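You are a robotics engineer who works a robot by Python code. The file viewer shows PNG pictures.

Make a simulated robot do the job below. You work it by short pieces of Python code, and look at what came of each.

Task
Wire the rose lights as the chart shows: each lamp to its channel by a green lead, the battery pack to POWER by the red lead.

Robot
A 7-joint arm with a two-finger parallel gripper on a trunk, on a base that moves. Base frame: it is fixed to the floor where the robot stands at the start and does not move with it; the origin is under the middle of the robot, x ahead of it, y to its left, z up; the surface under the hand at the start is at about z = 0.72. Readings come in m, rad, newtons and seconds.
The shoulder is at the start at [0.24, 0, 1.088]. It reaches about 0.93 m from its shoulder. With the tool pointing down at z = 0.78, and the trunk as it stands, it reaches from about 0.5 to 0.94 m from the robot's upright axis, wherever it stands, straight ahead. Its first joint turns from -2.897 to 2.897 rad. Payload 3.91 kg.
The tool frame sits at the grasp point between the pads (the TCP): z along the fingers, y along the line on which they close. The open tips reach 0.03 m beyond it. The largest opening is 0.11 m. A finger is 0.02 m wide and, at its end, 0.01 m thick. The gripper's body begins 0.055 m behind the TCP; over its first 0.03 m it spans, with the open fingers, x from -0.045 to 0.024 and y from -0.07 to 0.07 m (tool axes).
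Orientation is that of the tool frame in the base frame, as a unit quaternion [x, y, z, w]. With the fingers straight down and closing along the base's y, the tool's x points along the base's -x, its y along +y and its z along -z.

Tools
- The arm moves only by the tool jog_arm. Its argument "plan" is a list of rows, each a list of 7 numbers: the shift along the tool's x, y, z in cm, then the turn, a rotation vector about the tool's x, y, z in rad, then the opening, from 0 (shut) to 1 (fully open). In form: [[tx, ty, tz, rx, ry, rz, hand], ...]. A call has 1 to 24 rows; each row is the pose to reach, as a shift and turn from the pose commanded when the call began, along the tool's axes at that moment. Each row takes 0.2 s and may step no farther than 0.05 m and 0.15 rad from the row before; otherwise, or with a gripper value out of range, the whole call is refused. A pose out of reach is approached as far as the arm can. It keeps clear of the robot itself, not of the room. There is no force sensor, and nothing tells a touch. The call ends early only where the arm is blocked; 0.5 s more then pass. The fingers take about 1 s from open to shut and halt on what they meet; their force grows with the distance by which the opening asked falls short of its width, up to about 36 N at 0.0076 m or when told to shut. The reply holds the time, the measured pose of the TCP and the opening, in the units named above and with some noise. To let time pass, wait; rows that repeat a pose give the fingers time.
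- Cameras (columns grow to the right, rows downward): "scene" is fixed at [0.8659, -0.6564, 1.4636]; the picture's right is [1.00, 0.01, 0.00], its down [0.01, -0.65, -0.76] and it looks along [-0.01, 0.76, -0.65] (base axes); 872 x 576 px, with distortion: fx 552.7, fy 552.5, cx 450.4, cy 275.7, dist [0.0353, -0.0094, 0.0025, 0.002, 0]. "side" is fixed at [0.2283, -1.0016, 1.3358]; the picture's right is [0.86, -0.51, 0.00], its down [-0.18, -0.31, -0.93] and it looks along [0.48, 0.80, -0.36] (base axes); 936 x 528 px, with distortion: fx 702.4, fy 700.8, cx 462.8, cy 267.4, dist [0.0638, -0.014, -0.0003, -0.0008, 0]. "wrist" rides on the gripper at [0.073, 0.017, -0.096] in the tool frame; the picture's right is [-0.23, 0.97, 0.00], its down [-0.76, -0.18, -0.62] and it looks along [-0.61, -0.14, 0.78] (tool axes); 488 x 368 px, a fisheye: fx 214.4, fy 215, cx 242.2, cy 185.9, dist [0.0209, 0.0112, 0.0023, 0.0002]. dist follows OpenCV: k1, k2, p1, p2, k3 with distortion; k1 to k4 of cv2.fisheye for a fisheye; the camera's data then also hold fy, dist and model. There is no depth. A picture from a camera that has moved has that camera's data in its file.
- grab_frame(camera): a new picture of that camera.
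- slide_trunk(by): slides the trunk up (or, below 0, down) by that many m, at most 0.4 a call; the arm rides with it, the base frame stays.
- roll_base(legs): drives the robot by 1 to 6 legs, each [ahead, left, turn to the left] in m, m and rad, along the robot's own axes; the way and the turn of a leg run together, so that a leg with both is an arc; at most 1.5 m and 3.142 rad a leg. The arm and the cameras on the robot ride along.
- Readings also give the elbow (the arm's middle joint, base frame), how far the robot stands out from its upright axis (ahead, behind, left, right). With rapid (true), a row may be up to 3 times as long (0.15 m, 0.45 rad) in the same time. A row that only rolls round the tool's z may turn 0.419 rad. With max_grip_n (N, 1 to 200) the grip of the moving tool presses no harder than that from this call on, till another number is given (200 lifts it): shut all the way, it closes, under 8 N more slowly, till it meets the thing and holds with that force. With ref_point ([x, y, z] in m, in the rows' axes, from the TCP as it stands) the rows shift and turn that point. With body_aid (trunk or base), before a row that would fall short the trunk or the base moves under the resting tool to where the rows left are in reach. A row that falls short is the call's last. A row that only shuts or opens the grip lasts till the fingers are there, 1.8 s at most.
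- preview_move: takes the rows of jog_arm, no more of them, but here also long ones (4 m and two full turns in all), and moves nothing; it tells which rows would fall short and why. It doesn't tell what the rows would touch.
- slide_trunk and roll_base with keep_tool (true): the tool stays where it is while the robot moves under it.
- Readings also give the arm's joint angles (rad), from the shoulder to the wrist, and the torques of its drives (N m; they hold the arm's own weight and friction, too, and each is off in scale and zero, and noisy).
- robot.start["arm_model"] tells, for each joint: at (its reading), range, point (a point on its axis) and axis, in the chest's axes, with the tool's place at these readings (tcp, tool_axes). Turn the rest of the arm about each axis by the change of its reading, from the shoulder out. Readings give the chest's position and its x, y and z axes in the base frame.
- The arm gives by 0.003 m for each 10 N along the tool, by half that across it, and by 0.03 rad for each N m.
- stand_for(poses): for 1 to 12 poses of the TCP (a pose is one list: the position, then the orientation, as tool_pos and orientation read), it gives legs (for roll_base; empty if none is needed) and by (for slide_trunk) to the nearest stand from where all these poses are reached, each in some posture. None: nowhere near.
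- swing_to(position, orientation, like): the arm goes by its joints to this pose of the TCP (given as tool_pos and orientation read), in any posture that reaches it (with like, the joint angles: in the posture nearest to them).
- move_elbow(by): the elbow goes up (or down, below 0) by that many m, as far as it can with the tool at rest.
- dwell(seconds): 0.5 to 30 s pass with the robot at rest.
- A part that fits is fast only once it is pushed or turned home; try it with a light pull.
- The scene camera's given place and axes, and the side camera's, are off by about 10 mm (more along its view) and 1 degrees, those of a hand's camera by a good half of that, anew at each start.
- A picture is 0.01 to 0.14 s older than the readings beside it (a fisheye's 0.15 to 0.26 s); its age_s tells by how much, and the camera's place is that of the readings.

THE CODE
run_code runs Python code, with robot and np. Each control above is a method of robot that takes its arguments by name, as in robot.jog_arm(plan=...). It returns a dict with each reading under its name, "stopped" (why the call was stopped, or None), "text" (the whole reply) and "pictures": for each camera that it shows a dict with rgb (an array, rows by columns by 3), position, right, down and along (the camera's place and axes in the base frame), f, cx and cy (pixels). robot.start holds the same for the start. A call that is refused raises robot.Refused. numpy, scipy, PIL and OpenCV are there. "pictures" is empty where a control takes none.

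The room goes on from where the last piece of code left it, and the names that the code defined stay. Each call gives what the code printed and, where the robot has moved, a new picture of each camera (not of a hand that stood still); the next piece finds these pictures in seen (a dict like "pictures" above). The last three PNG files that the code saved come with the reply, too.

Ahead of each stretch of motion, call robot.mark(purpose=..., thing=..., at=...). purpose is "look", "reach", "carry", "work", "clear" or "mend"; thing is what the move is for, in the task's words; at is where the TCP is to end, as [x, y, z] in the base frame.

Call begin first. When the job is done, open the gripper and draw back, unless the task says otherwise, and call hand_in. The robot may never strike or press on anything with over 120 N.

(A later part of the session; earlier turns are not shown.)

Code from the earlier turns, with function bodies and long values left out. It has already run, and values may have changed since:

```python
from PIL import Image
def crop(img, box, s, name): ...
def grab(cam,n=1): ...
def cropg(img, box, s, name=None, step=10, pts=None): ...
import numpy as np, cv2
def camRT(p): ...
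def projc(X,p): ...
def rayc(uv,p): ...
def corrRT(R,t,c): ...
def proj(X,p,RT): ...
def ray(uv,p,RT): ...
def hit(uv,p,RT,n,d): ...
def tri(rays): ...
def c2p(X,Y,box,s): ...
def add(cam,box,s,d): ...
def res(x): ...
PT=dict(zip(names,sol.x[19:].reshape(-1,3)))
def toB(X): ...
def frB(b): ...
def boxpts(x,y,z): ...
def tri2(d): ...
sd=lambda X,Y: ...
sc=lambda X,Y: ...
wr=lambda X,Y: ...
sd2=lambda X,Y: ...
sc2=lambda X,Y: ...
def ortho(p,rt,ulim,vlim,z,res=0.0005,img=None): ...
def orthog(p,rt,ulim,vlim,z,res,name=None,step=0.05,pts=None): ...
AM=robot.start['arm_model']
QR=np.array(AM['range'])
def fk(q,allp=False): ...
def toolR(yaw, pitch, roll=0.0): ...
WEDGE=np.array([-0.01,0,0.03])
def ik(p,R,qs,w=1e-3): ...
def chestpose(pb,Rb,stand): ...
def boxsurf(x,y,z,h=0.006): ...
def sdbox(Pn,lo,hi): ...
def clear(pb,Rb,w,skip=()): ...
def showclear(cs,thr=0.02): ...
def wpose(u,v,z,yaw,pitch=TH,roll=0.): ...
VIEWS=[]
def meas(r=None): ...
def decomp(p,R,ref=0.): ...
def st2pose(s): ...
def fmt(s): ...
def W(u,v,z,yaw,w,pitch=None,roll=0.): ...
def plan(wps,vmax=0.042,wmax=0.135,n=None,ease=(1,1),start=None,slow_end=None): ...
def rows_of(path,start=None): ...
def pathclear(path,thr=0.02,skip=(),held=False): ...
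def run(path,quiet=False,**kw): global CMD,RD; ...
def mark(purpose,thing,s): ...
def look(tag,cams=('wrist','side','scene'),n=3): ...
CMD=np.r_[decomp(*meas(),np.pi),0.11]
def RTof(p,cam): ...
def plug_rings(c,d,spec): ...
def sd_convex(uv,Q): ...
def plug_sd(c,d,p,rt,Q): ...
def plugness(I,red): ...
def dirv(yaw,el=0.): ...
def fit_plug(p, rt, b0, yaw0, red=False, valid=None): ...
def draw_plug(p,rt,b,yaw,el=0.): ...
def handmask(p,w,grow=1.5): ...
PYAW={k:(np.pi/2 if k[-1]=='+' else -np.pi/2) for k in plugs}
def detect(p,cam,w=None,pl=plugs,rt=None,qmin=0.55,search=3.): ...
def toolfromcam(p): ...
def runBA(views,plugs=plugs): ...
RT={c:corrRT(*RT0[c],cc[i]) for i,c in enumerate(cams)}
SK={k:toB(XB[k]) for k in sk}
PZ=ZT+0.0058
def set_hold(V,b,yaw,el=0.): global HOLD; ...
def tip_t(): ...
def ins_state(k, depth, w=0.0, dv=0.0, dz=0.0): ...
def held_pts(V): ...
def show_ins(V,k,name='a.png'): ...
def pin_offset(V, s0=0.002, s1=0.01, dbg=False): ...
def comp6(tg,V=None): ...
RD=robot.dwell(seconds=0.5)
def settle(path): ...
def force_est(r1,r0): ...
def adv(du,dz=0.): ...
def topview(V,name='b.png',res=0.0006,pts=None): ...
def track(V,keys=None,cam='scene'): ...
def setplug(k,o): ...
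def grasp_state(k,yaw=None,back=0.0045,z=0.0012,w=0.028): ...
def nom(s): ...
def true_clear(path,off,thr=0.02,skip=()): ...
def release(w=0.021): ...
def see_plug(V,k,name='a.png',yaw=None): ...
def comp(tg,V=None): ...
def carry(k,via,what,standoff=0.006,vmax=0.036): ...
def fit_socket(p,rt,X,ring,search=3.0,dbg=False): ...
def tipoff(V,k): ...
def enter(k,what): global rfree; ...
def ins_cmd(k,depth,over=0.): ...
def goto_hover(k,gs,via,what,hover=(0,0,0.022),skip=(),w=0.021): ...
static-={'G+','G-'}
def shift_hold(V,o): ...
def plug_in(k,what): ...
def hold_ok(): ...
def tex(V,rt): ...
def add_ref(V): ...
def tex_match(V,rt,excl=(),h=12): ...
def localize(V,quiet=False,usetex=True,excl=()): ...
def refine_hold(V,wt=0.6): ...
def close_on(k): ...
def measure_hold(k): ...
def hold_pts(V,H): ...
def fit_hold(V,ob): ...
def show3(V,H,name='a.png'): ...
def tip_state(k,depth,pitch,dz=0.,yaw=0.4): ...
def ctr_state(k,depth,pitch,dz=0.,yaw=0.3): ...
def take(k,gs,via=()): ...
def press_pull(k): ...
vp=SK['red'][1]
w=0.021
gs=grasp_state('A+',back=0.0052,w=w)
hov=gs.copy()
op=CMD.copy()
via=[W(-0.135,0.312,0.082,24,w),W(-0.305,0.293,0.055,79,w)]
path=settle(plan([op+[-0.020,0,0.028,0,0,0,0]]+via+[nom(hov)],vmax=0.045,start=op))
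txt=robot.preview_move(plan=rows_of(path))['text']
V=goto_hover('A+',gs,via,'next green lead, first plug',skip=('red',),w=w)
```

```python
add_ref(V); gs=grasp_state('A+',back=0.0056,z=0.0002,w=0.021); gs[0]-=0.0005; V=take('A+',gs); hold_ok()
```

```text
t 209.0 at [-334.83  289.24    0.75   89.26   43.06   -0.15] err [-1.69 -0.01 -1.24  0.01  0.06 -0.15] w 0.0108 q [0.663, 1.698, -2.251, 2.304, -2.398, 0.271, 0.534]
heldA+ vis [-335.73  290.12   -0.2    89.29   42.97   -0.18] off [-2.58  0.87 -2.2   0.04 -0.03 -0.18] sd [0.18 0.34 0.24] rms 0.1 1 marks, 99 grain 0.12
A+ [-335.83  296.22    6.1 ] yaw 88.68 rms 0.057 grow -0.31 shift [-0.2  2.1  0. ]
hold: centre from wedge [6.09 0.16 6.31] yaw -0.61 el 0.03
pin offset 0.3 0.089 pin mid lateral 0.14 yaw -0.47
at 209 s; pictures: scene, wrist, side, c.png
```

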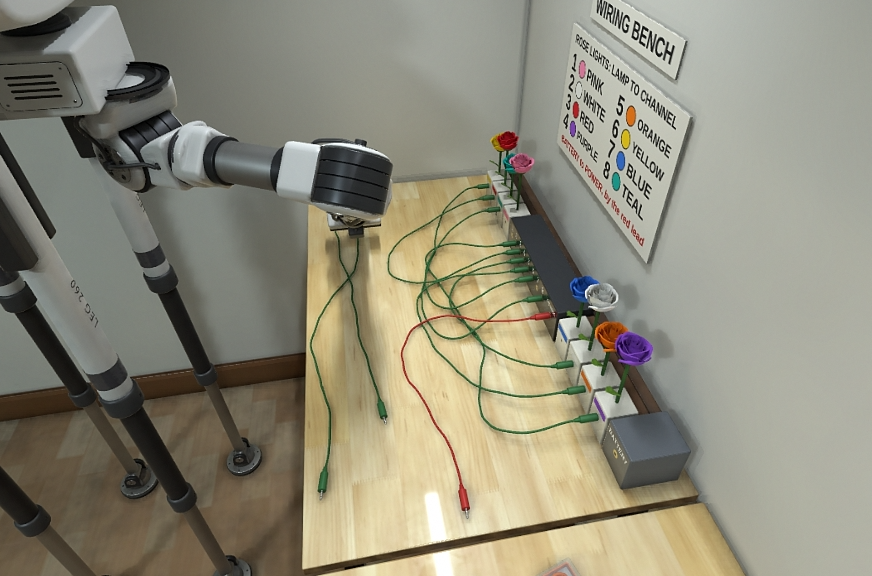

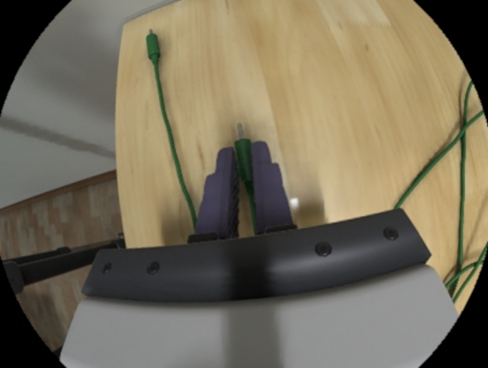

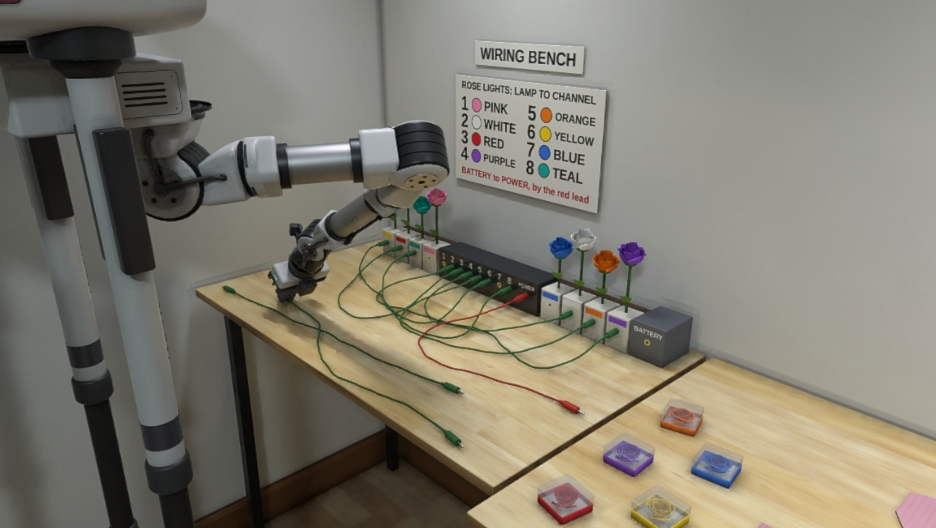

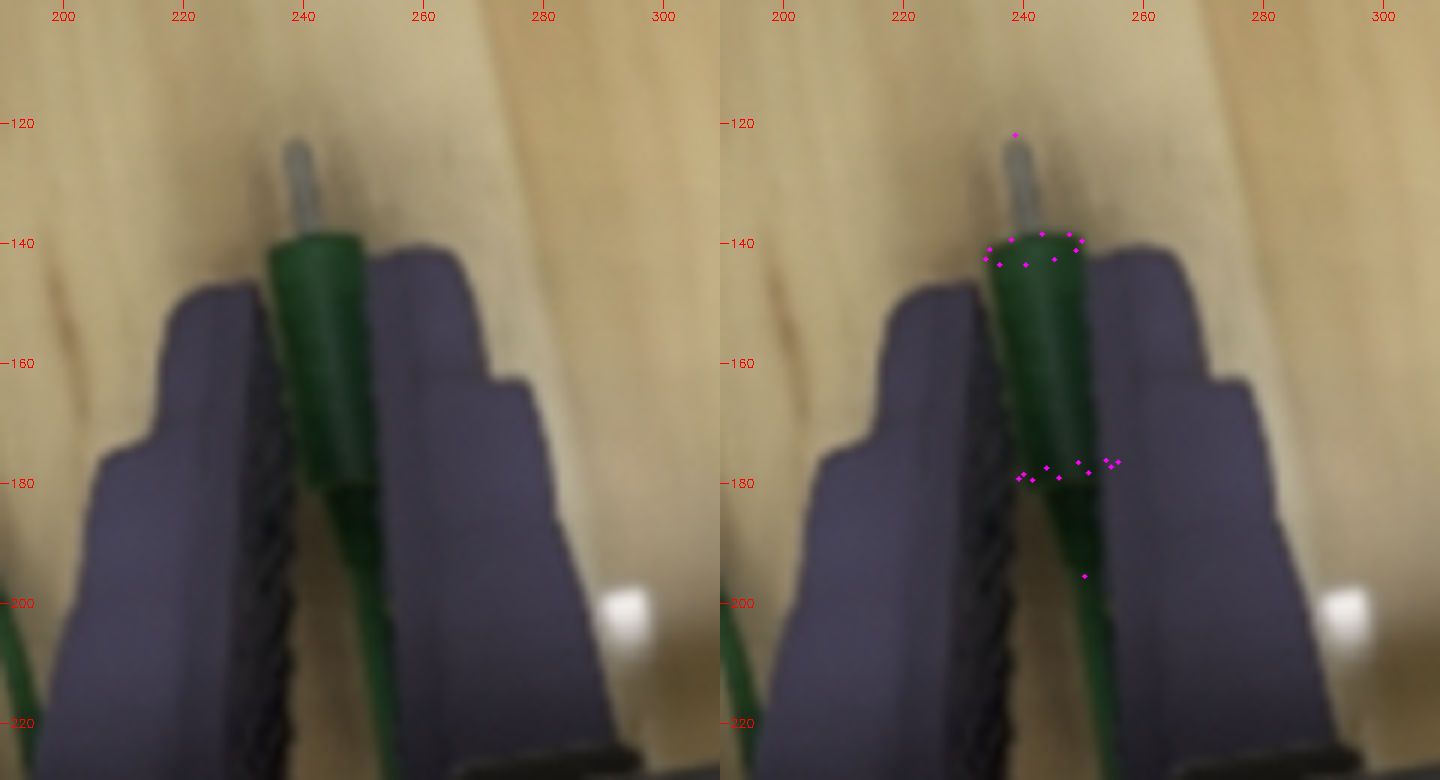

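```python
vp=SK['c7'][1]
V=carry('c7',[W(-0.322,0.284,0.032,78,0),W(-0.205,0.215,0.080,42,0),W(-0.105,0.075,0.094,10,0),W(-0.068,vp+0.012,0.068,0,0),W(-0.055,vp,0.042,0,0)],'green lead plug to channel 7',vmax=0.038)
print('elbow',np.round(toB(np.array(RD['elbow'])),3))
```

```text
19 {'fing-table': 1.6, 'fing-plug': 7.2}
t 212.9 at [-36.93 -24.31  32.73   0.51  42.97   0.09] err [ 0.34  1.36 -1.17  0.04  0.    0.09] w 0.0108 q [1.133, 1.424, -1.878, 1.932, -2.524, 0.923, 1.168]
prec7 vis [-39.89 -24.06  31.58   0.36  43.    -0.07] off [-2.62  1.61 -2.31 -0.12  0.03 -0.07] sd [0.12 0.13 0.18] rms 0.24 4 marks, 18 grain 0.42
tip - socket (mm) [-6.32  1.85 -1.9 ]
pin [0.0001 0.0994]
elbow [-0.445 -0.266  0.3  ]
at 213 s; pictures: scene, wrist, side, a.png, b.png
```

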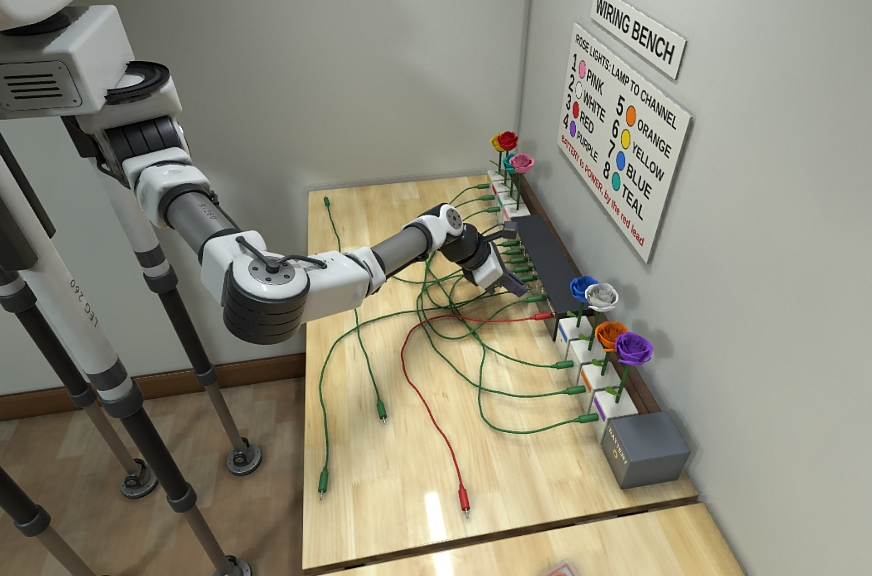

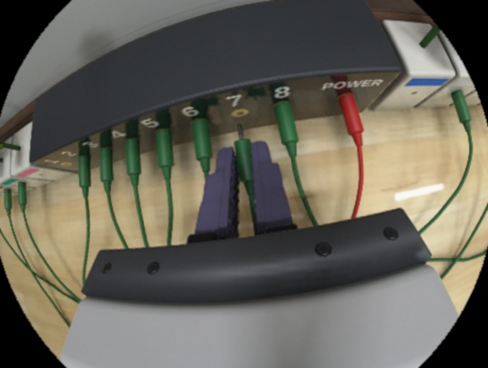

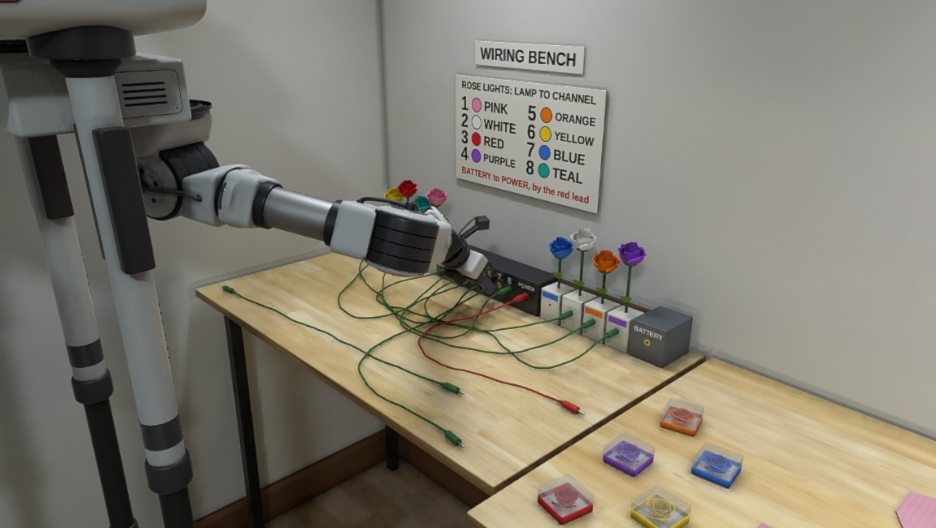

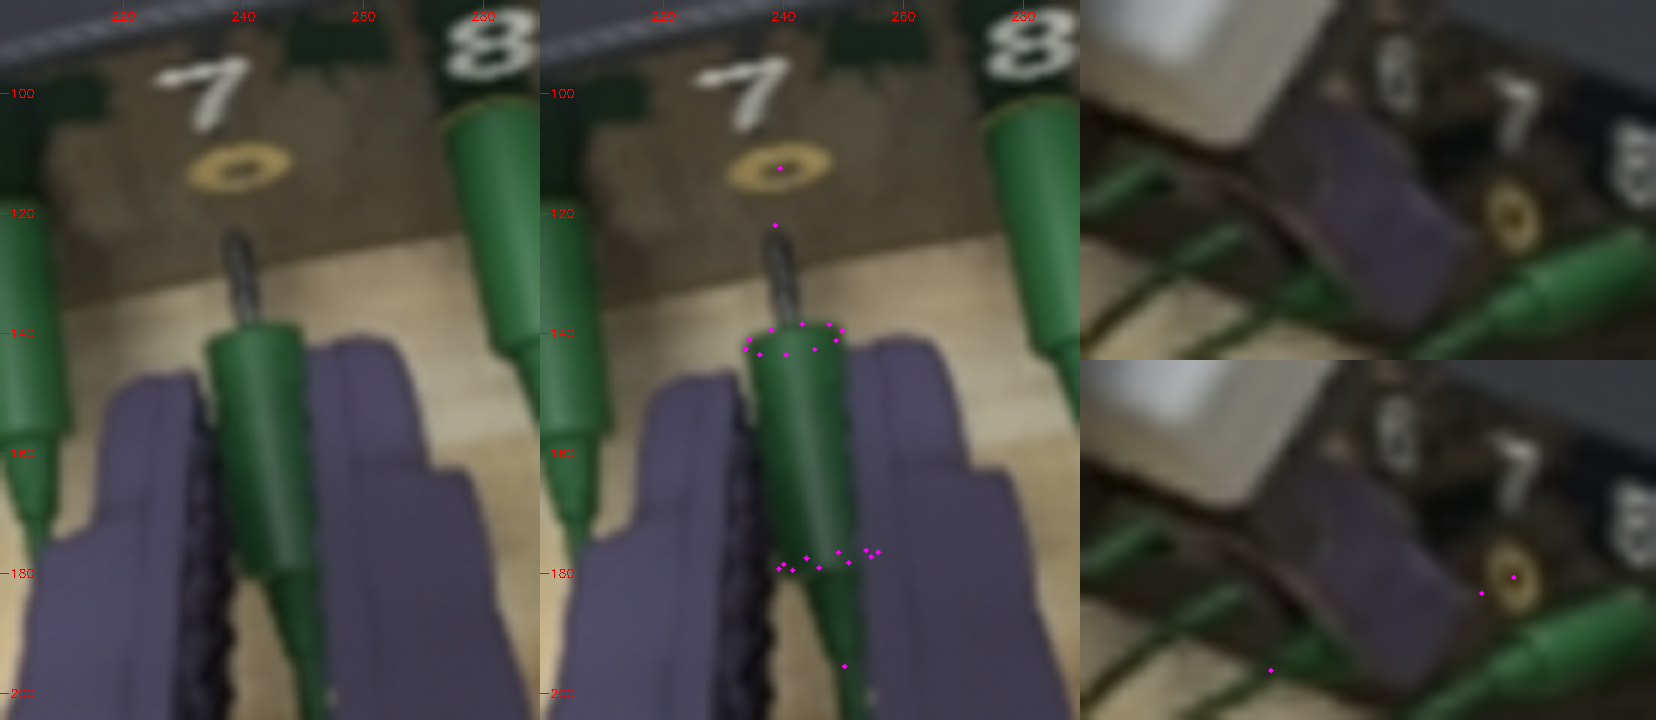

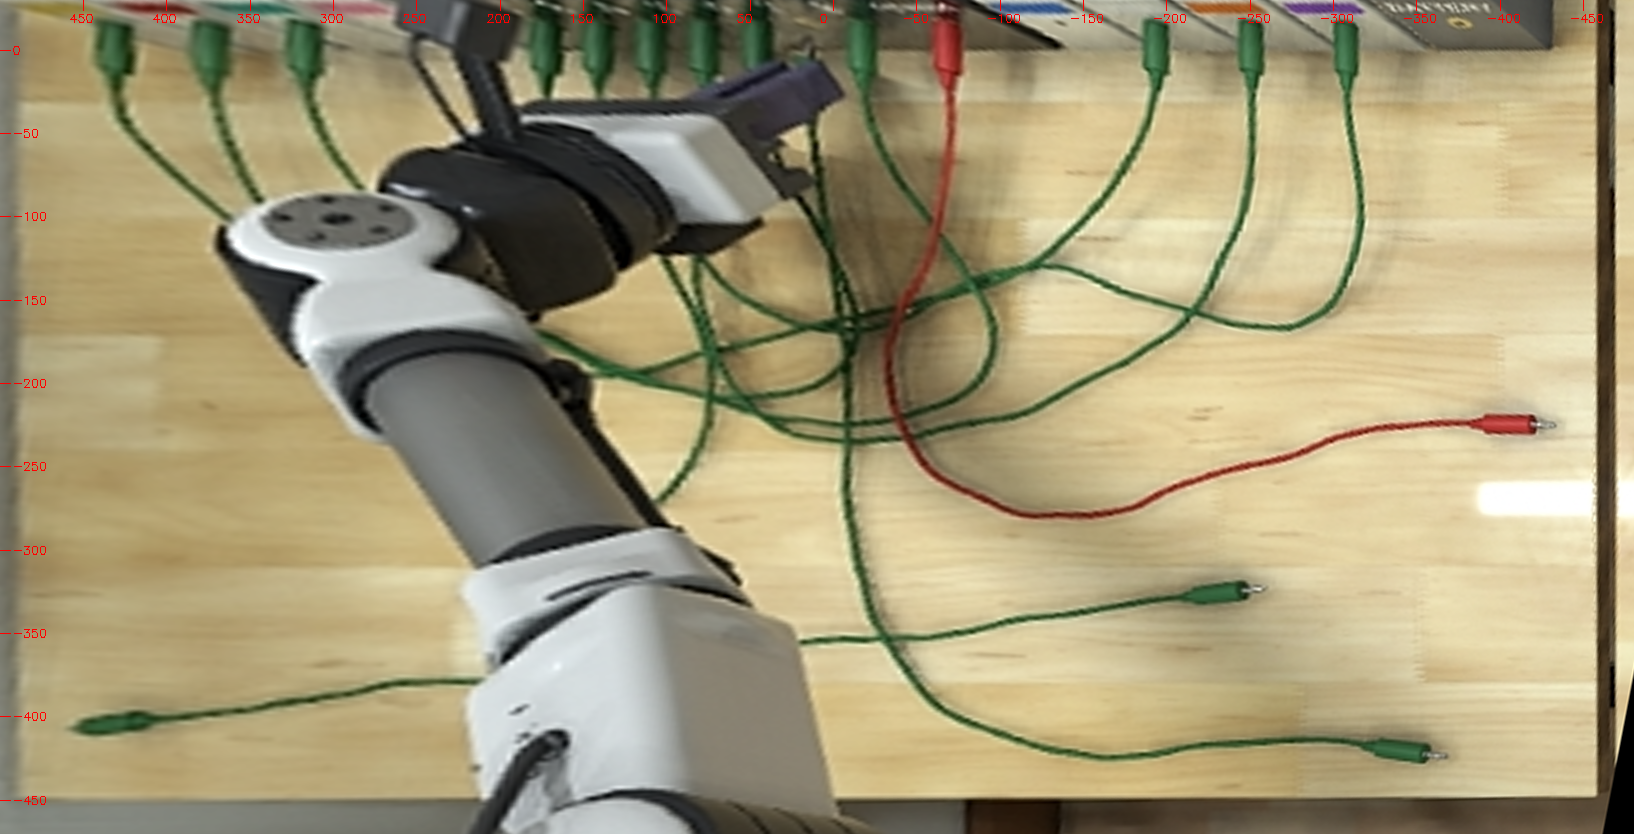

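```python
V=plug_in('c7','green lead plug into channel 7')
o=track(V,['A-','B-','B+','R-'])
w=0.019
for k in ('A-','B-'): print(k,np.round(o[k][0]*1e3,1),np.degrees(o[k][1]).round(1))
setplug('A-',o['A-'])
gs=grasp_state('A-',back=0.0054,w=w); hov=gs.copy(); hov[2]+=0.022
op=CMD.copy(); op[6]=w
via=[W(-0.105,-0.055,0.098,-12,w),W(-0.27,-0.195,0.09,-58,w),W(-0.402,-0.315,0.05,-94,w)]
path=settle(plan([op+[-0.020,0,0.028,0,0,0,0]]+via+[nom(hov)],vmax=0.045,start=op))
print(len(path),robot.preview_move(plan=rows_of(list(path)+[nom(gs)]))['text'])
```

```text
t 214.7 at [-27.78 -26.59  34.3    0.5   42.82   0.1 ] err [-2.32  0.99 -1.51 -0.09 -0.12  0.03] w 0.0108 q [1.117, 1.429, -1.869, 1.899, -2.494, 0.906, 1.143]
inc7 vis [-29.82 -26.3   33.64   0.52  42.71   0.02] off [-4.36  1.28 -2.17 -0.07 -0.22 -0.06] sd [0.2  0.47 0.31] rms 0.37 3 marks, 16 grain 0.51
tip - socket (mm) [ 3.78 -0.31 -0.  ]
force [ 2.1 -1.9  1.3]
press force [13.3 -1.9 -1.3]
home depth [14.25 -0.43 -0.06] off [-7.58  0.95 -0.65  0.33 -0.32  0.17]
pull force [-5.9 -4.8  5.9]
tip - socket (mm) [14.44 -0.65 -0.49]
moved under pull 0.19 off [-0.06  0.63 -3.7   0.5   0.05  0.1 ]
R- moved [-0.  -0.1] yaw -90.8 rms 0.128
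A- [-419.9 -342.8    6.1] -96.1
B- [-325.7 -233.5    6.1] -83.8
19 every row is in reach
at 217 s; pictures: scene, wrist, side, a.png, b.png
```

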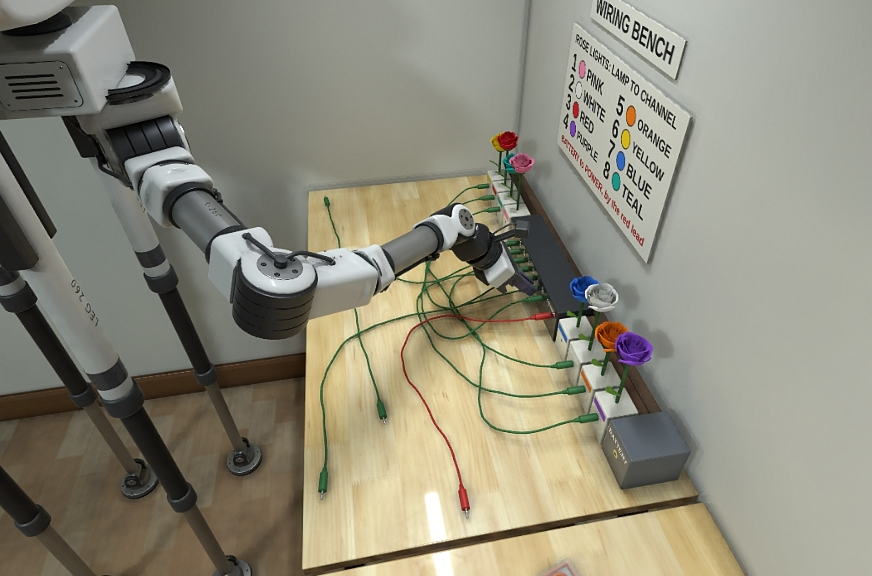

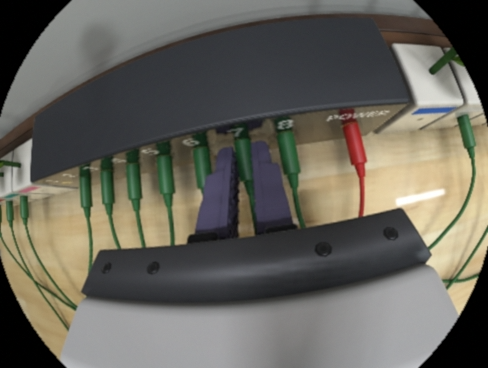

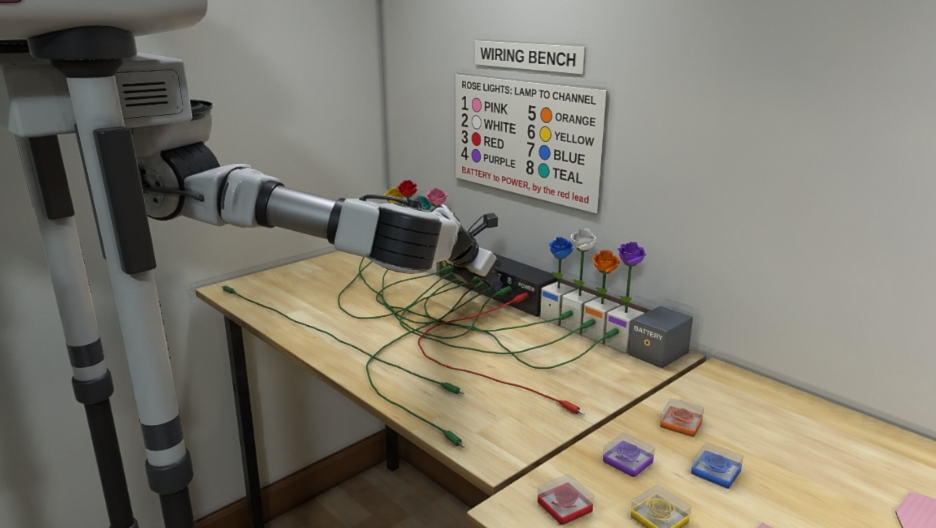

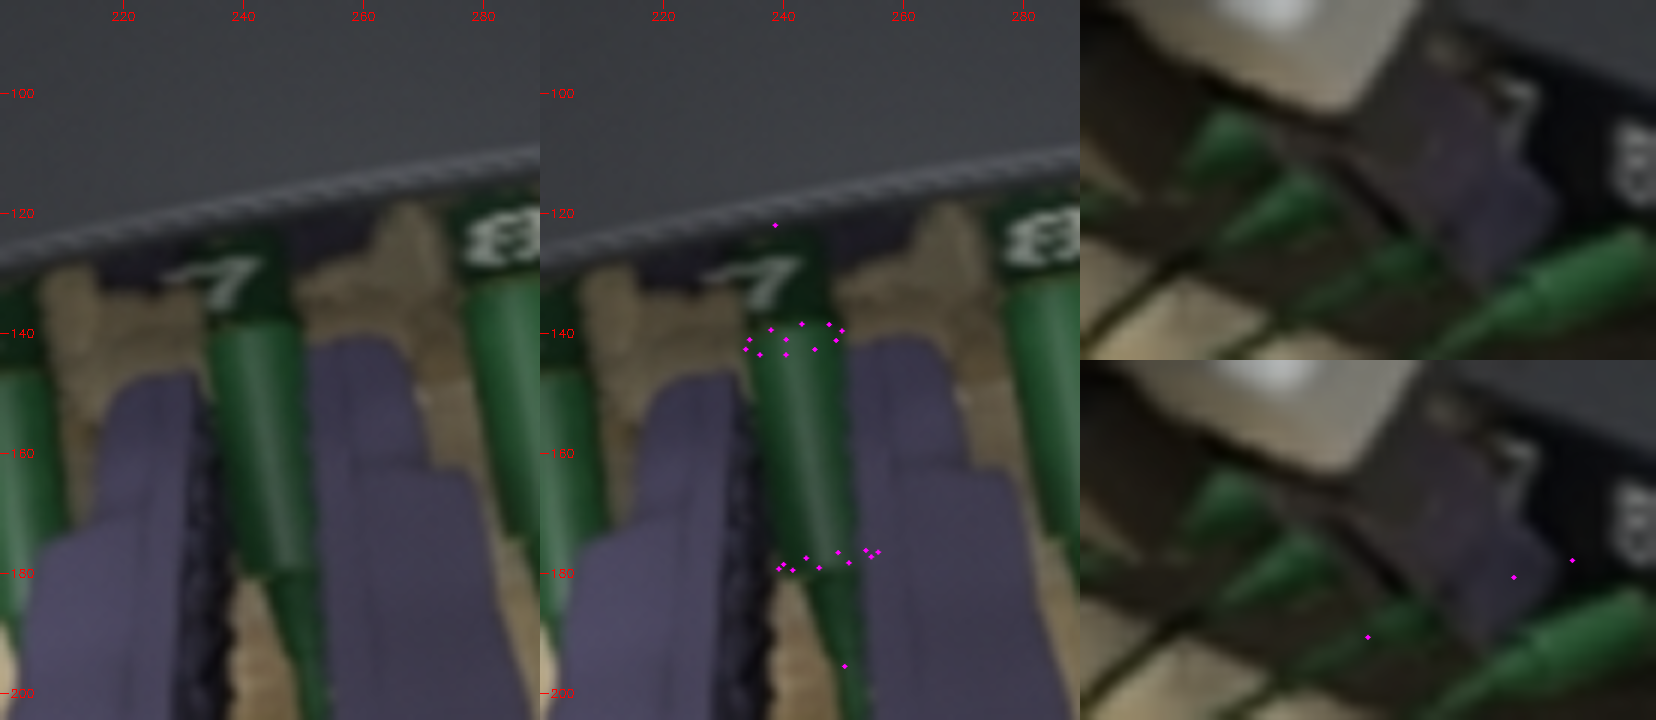

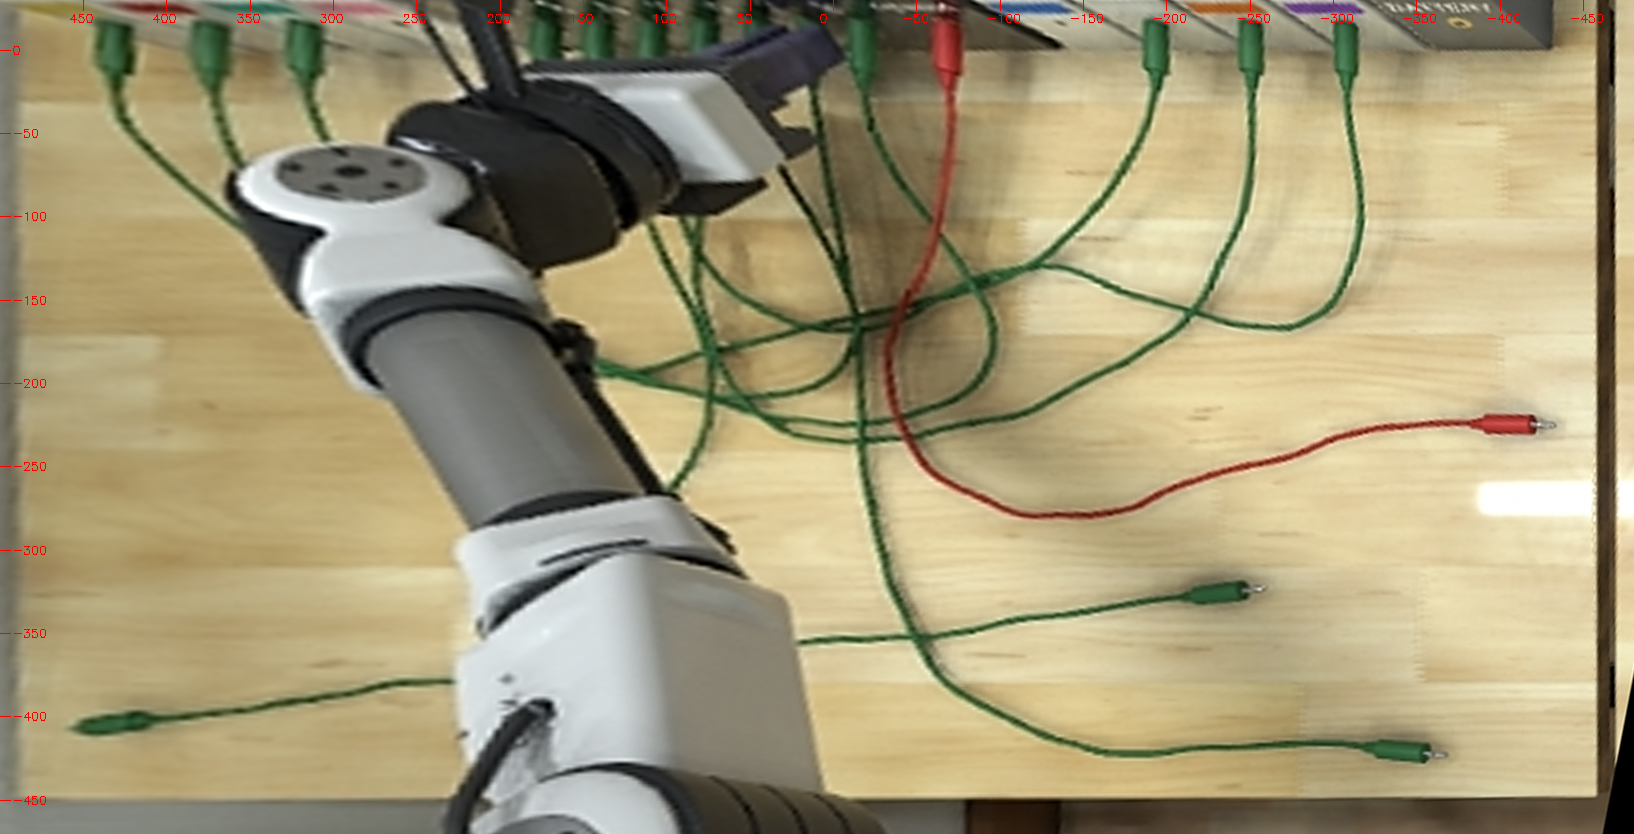

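```python
V=goto_hover('A-',gs,via,'green lead, free plug',skip=('c7',),w=w)
print('elbow',np.round(toB(np.array(RD['elbow'])),3)); print(AM['joints'][0].keys() if isinstance(AM,dict) and 'joints' in AM else type(AM)); print(QR)
```

```text
19 {'fing-row': 6.5, 'fing-plug': 1.2}
t 222.5 at [-417.62 -337.65   22.03  -95.81   42.97    0.29] err [-0.61 -0.47 -1.87  0.25 -0.03  0.29] w 0.0186 q [1.864, 1.604, -2.131, 2.297, -2.534, 1.618, 2.307]
hoverA- vis [-419.75 -337.23   21.03  -95.81   42.95    0.17] off [-2.74 -0.05 -2.87  0.25 -0.05  0.17] sd [0.36 0.92 0.68] rms None 0 marks, 72 grain 0.1
A- [-420.47 -343.99    6.1 ] yaw -95.92 rms 0.078 grow 0.07 shift [-0.6 -1.1  0. ]
elbow [-0.701 -0.313  0.363]
<class 'dict'>
[[-2.8623  2.8623]
 [-1.1519  2.1642]
 [-2.5656  2.5656]
 [ 0.0349  2.5656]
 [-2.8623  2.8623]
 [-2.0071  2.0071]
 [-3.002   3.002 ]]
at 223 s; pictures: scene, wrist, side, a.png, b.png
```

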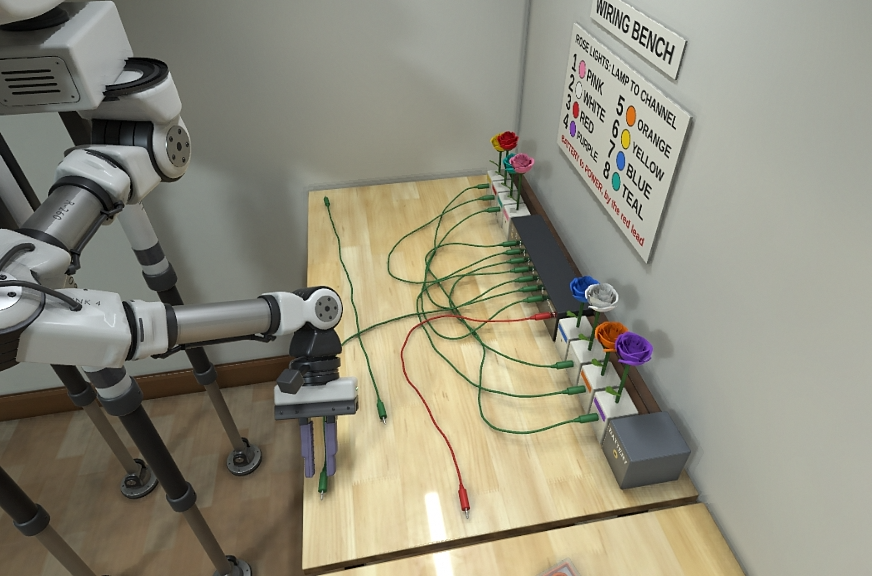

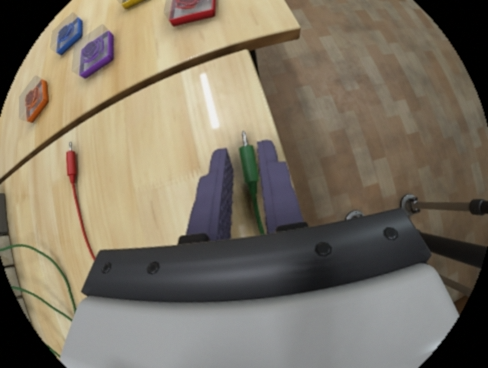

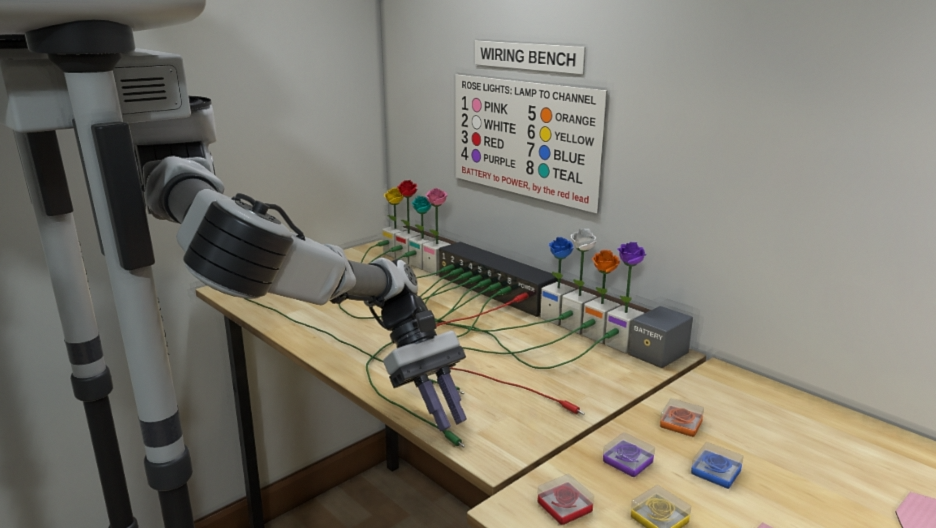

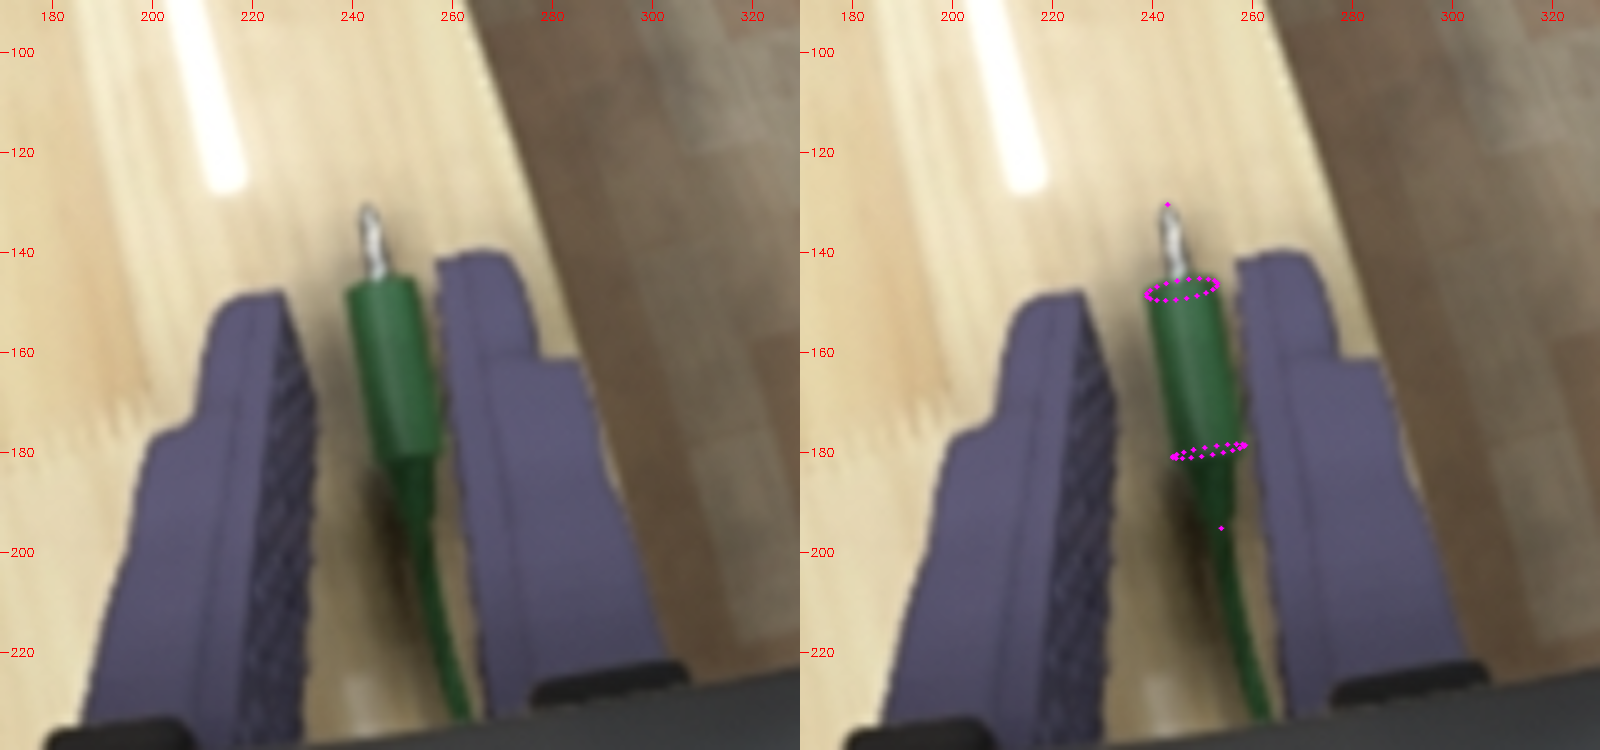

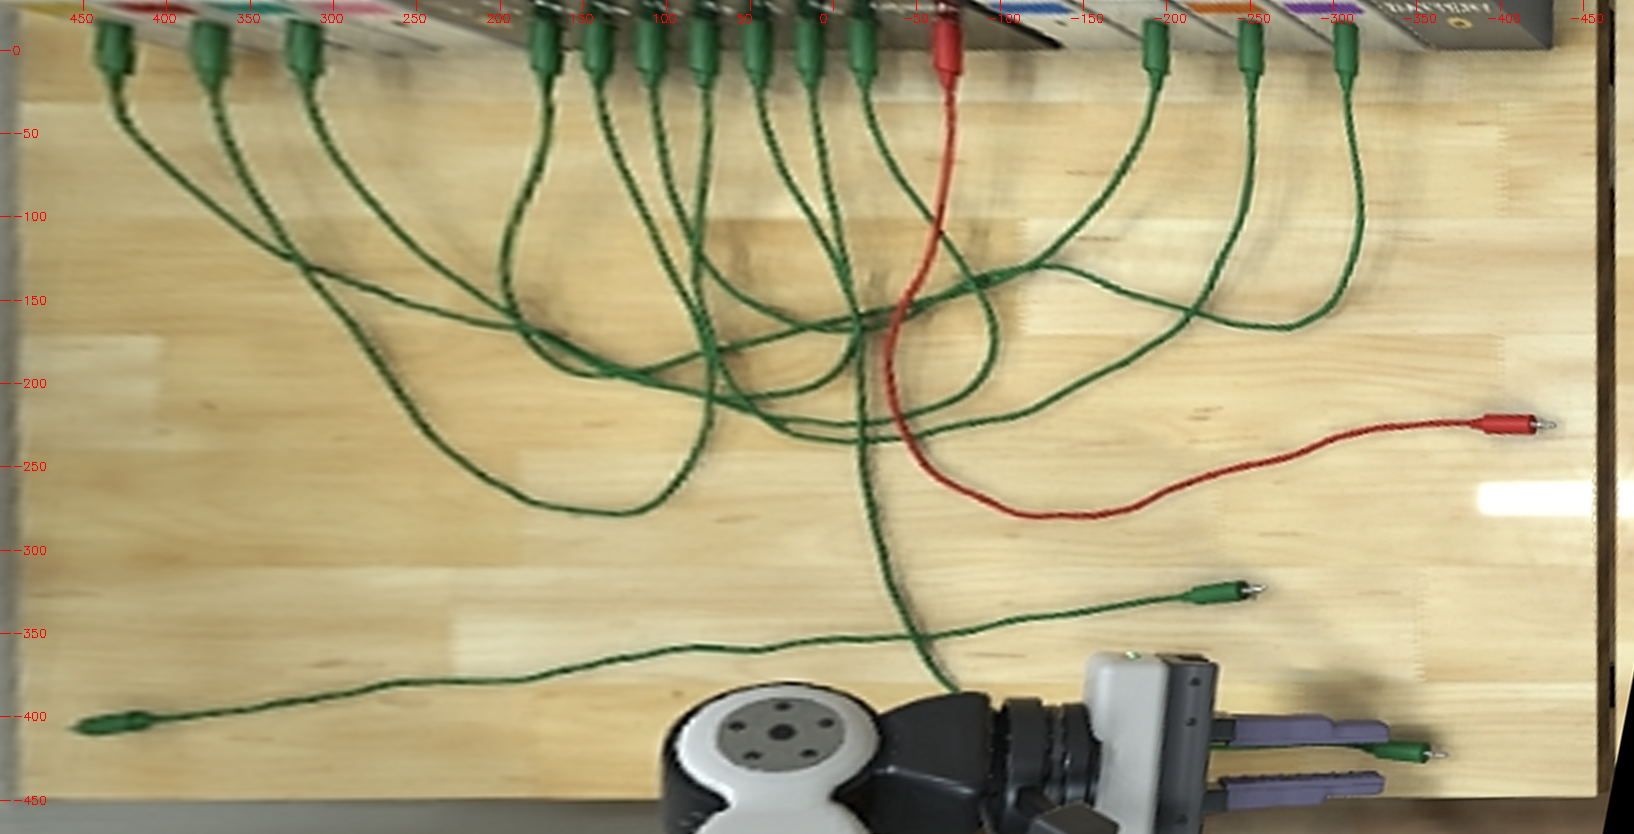

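```python
Vc=[v for v in VIEWS if v['tag']=='hoverC-'][-1]
b=toB(PT['R-']); b[2]=PZ
oo=fit_plug(Vc['wrist'],Vc['rt'],b,PYAW['R-'],True,handmask(Vc['wrist'],0.02,2)); print(np.round(oo[0]*1e3,2),np.degrees(oo[1]),oo[2:],np.round(b*1e3,2))
setplug('R-',((oo[0]+b)/2,PYAW['R-'])); static.add('R-')
V=localize(V); o=see_plug(V,'A-',None); setplug('A-',o)
# side/scene check of the finger tips
M=V['st']; pb,Rb=st2pose(np.r_[M,0]); w=V['rd']['width']
tips=np.array([pb+Rb@np.array([x,s*(w/2+y),WEDGE[2]]) for s in(-1,1) for x in (WEDGE[0],-WEDGE[0]) for y in (0,0.01)])
print(WEDGE)
ims=[]
for cam in('side','scene'):
    uv=proj(frB(tips),V[cam],RT[cam]); c=np.round(uv.mean(0)).astype(int)
    ims.append(cropg(V[cam]['rgb'],(c[0]-28,c[1]-28,c[0]+28,c[1]+28),14,None,step=10,pts=uv))
Image.fromarray(np.hstack(ims)).save('a.png')
```

```text
[-224.96 -406.35    6.1 ] -90.55877719906553 (0.07755029371259058, np.float64(-0.09681862216628764)) [-224.71 -406.91    6.1 ]
hoverA- vis [-419.74 -336.7    21.05  -95.77   42.93    0.17] off [-2.73  0.48 -2.85  0.28 -0.07  0.17] sd [0.33 0.58 0.66] rms 0.08 1 marks, 73 grain 0.11
A- [-420.46 -343.46    6.1 ] yaw -95.89 rms 0.078 grow 0.07 shift [0.  0.5 0. ]
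[-0.01  0.    0.03]
at 223 s; pictures: a.png
```

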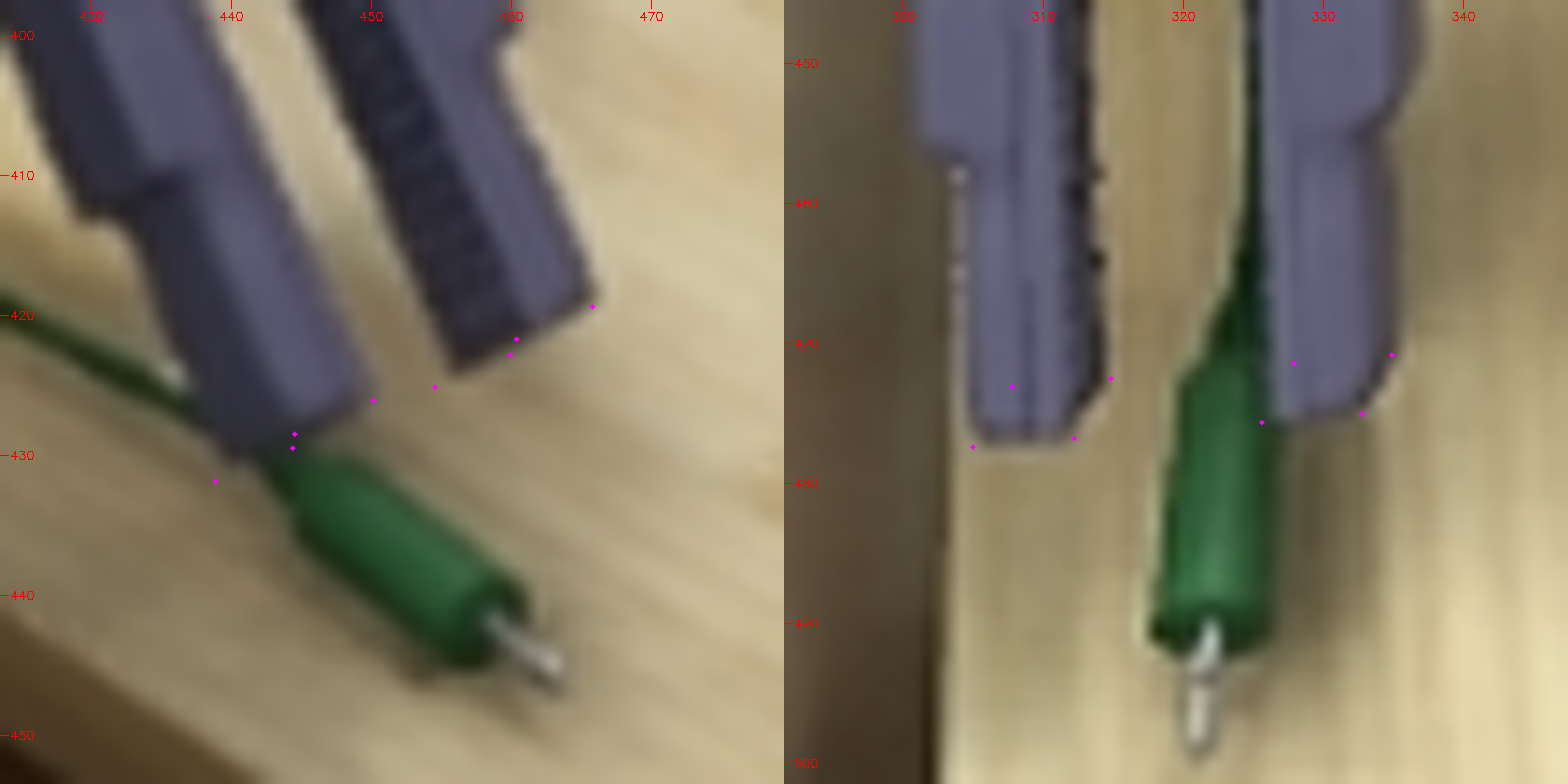

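```python
add_ref(V); gs=grasp_state('A-',back=0.0054,z=0.0000,w=0.019); V=take('A-',gs); hold_ok()
```

```text
t 224.5 at [-418.93 -337.07    1.53  -95.81   42.97    0.29] err [-1.76  1.5  -1.62  0.08 -0.03  0.29] w 0.0101 q [1.854, 1.569, -2.178, 2.265, -2.581, 1.602, 2.321]
heldA- vis [-420.97 -337.27    0.19  -95.76   42.95    0.24] off [-3.79  1.3  -2.97  0.12 -0.05  0.24] sd [0.25 0.52 0.47] rms 0.13 1 marks, 79 grain 0.14
A- [-421.3 -343.6    6.1] yaw -97.02 rms 0.057 grow -0.3 shift [ 0.1 -2.3  0. ]
hold: centre from wedge [6.32 0.32 5.92] yaw -1.26 el 0.05
pin offset 0.05 0.085 pin mid lateral -0.06 yaw -0.7
at 225 s; pictures: scene, wrist, side, c.png
```

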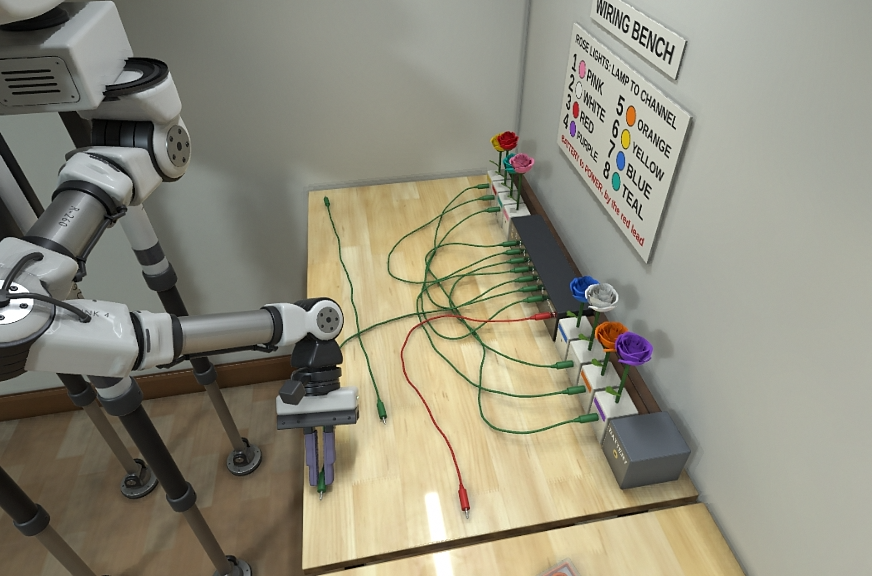

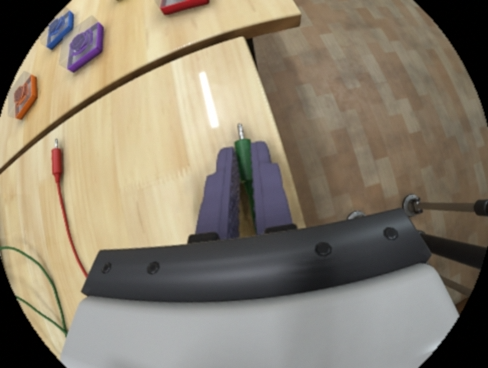

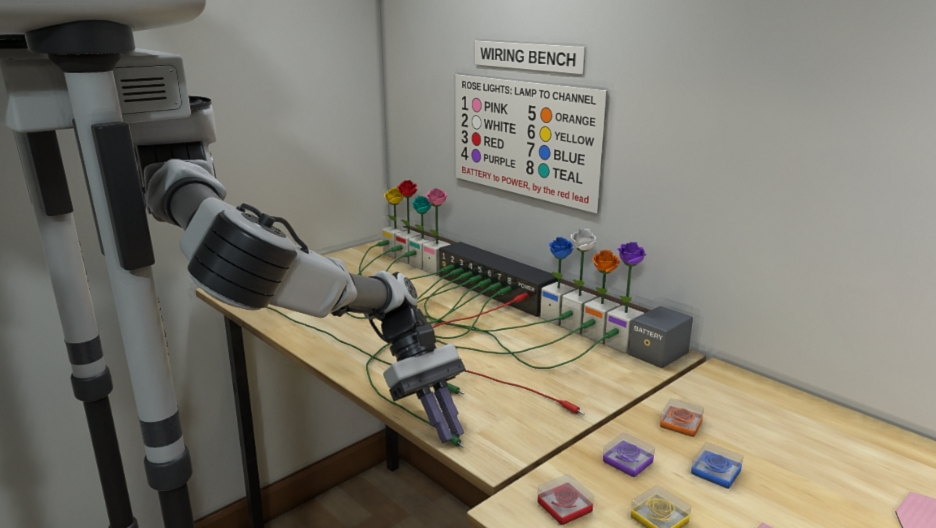

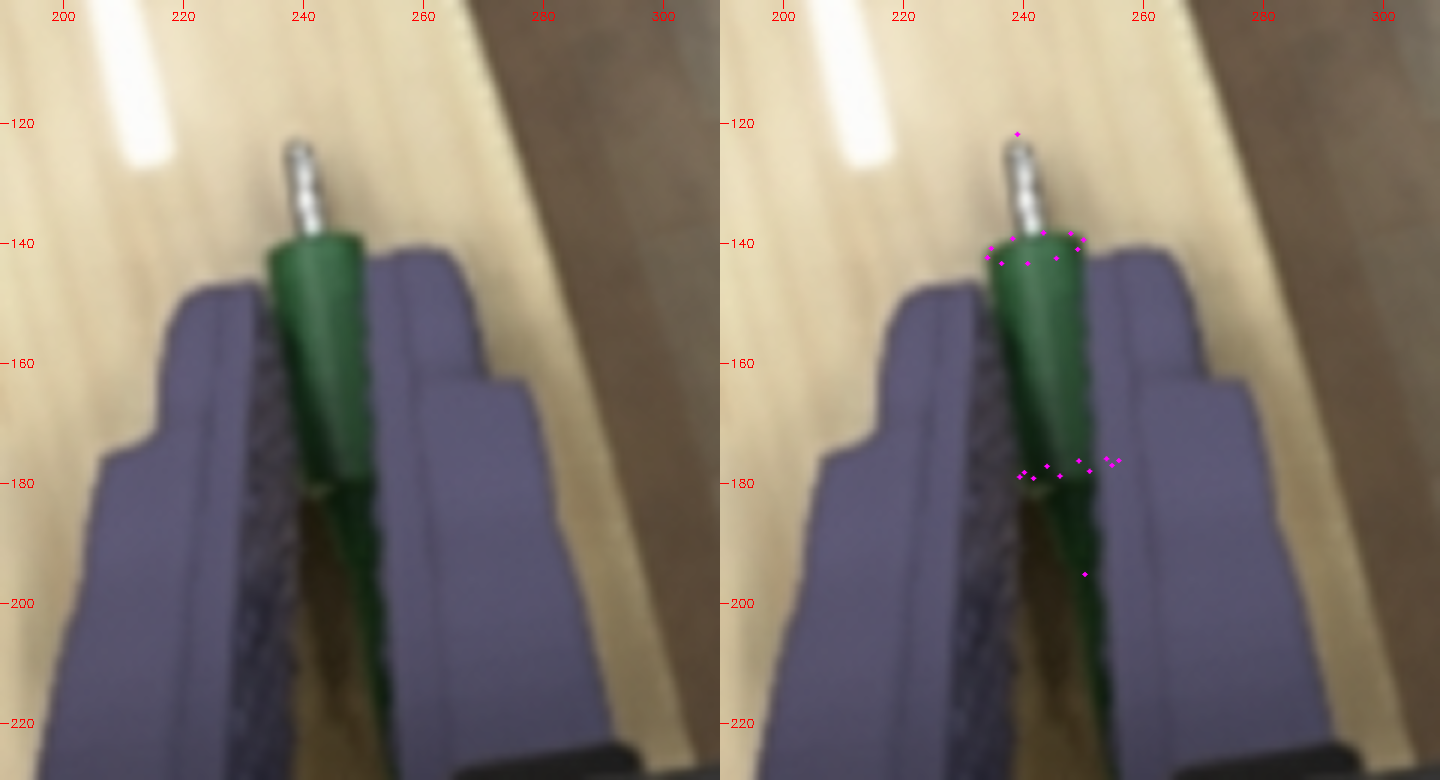

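```python
vp=SK['blue'][1]
V=carry('blue',[W(-0.412,-0.335,0.034,-88,0),W(-0.312,-0.298,0.098,-54,0),W(-0.172,-0.208,0.094,-16,0),W(-0.082,vp-0.004,0.056,-1,0),W(-0.054,vp,0.041,0,0)],'green lead plug to the blue lamp',vmax=0.038)
print('elbow',np.round(toB(np.array(RD['elbow'])),3))
```

```text
19 {'fing-table': 2.8}
t 228.7 at [ -37.5  -168.97   33.14    0.81   42.98    0.22] err [ 0.04  0.06 -1.15  0.11  0.03  0.22] w 0.0101 q [1.215, 1.738, -2.14, 1.778, -2.36, 0.433, 1.18]
preblue vis [ -40.61 -168.72   31.05    0.82   42.99    0.13] off [-3.07  0.31 -3.24  0.13  0.04  0.13] sd [0.17 0.13 0.26] rms 0.05 2 marks, 14 grain 0.3
tip - socket (mm) [-6.78  0.67 -2.82]
pin [0.     0.1048]
elbow [-0.472 -0.286  0.41 ]
at 229 s; pictures: scene, wrist, side, a.png, b.png
```

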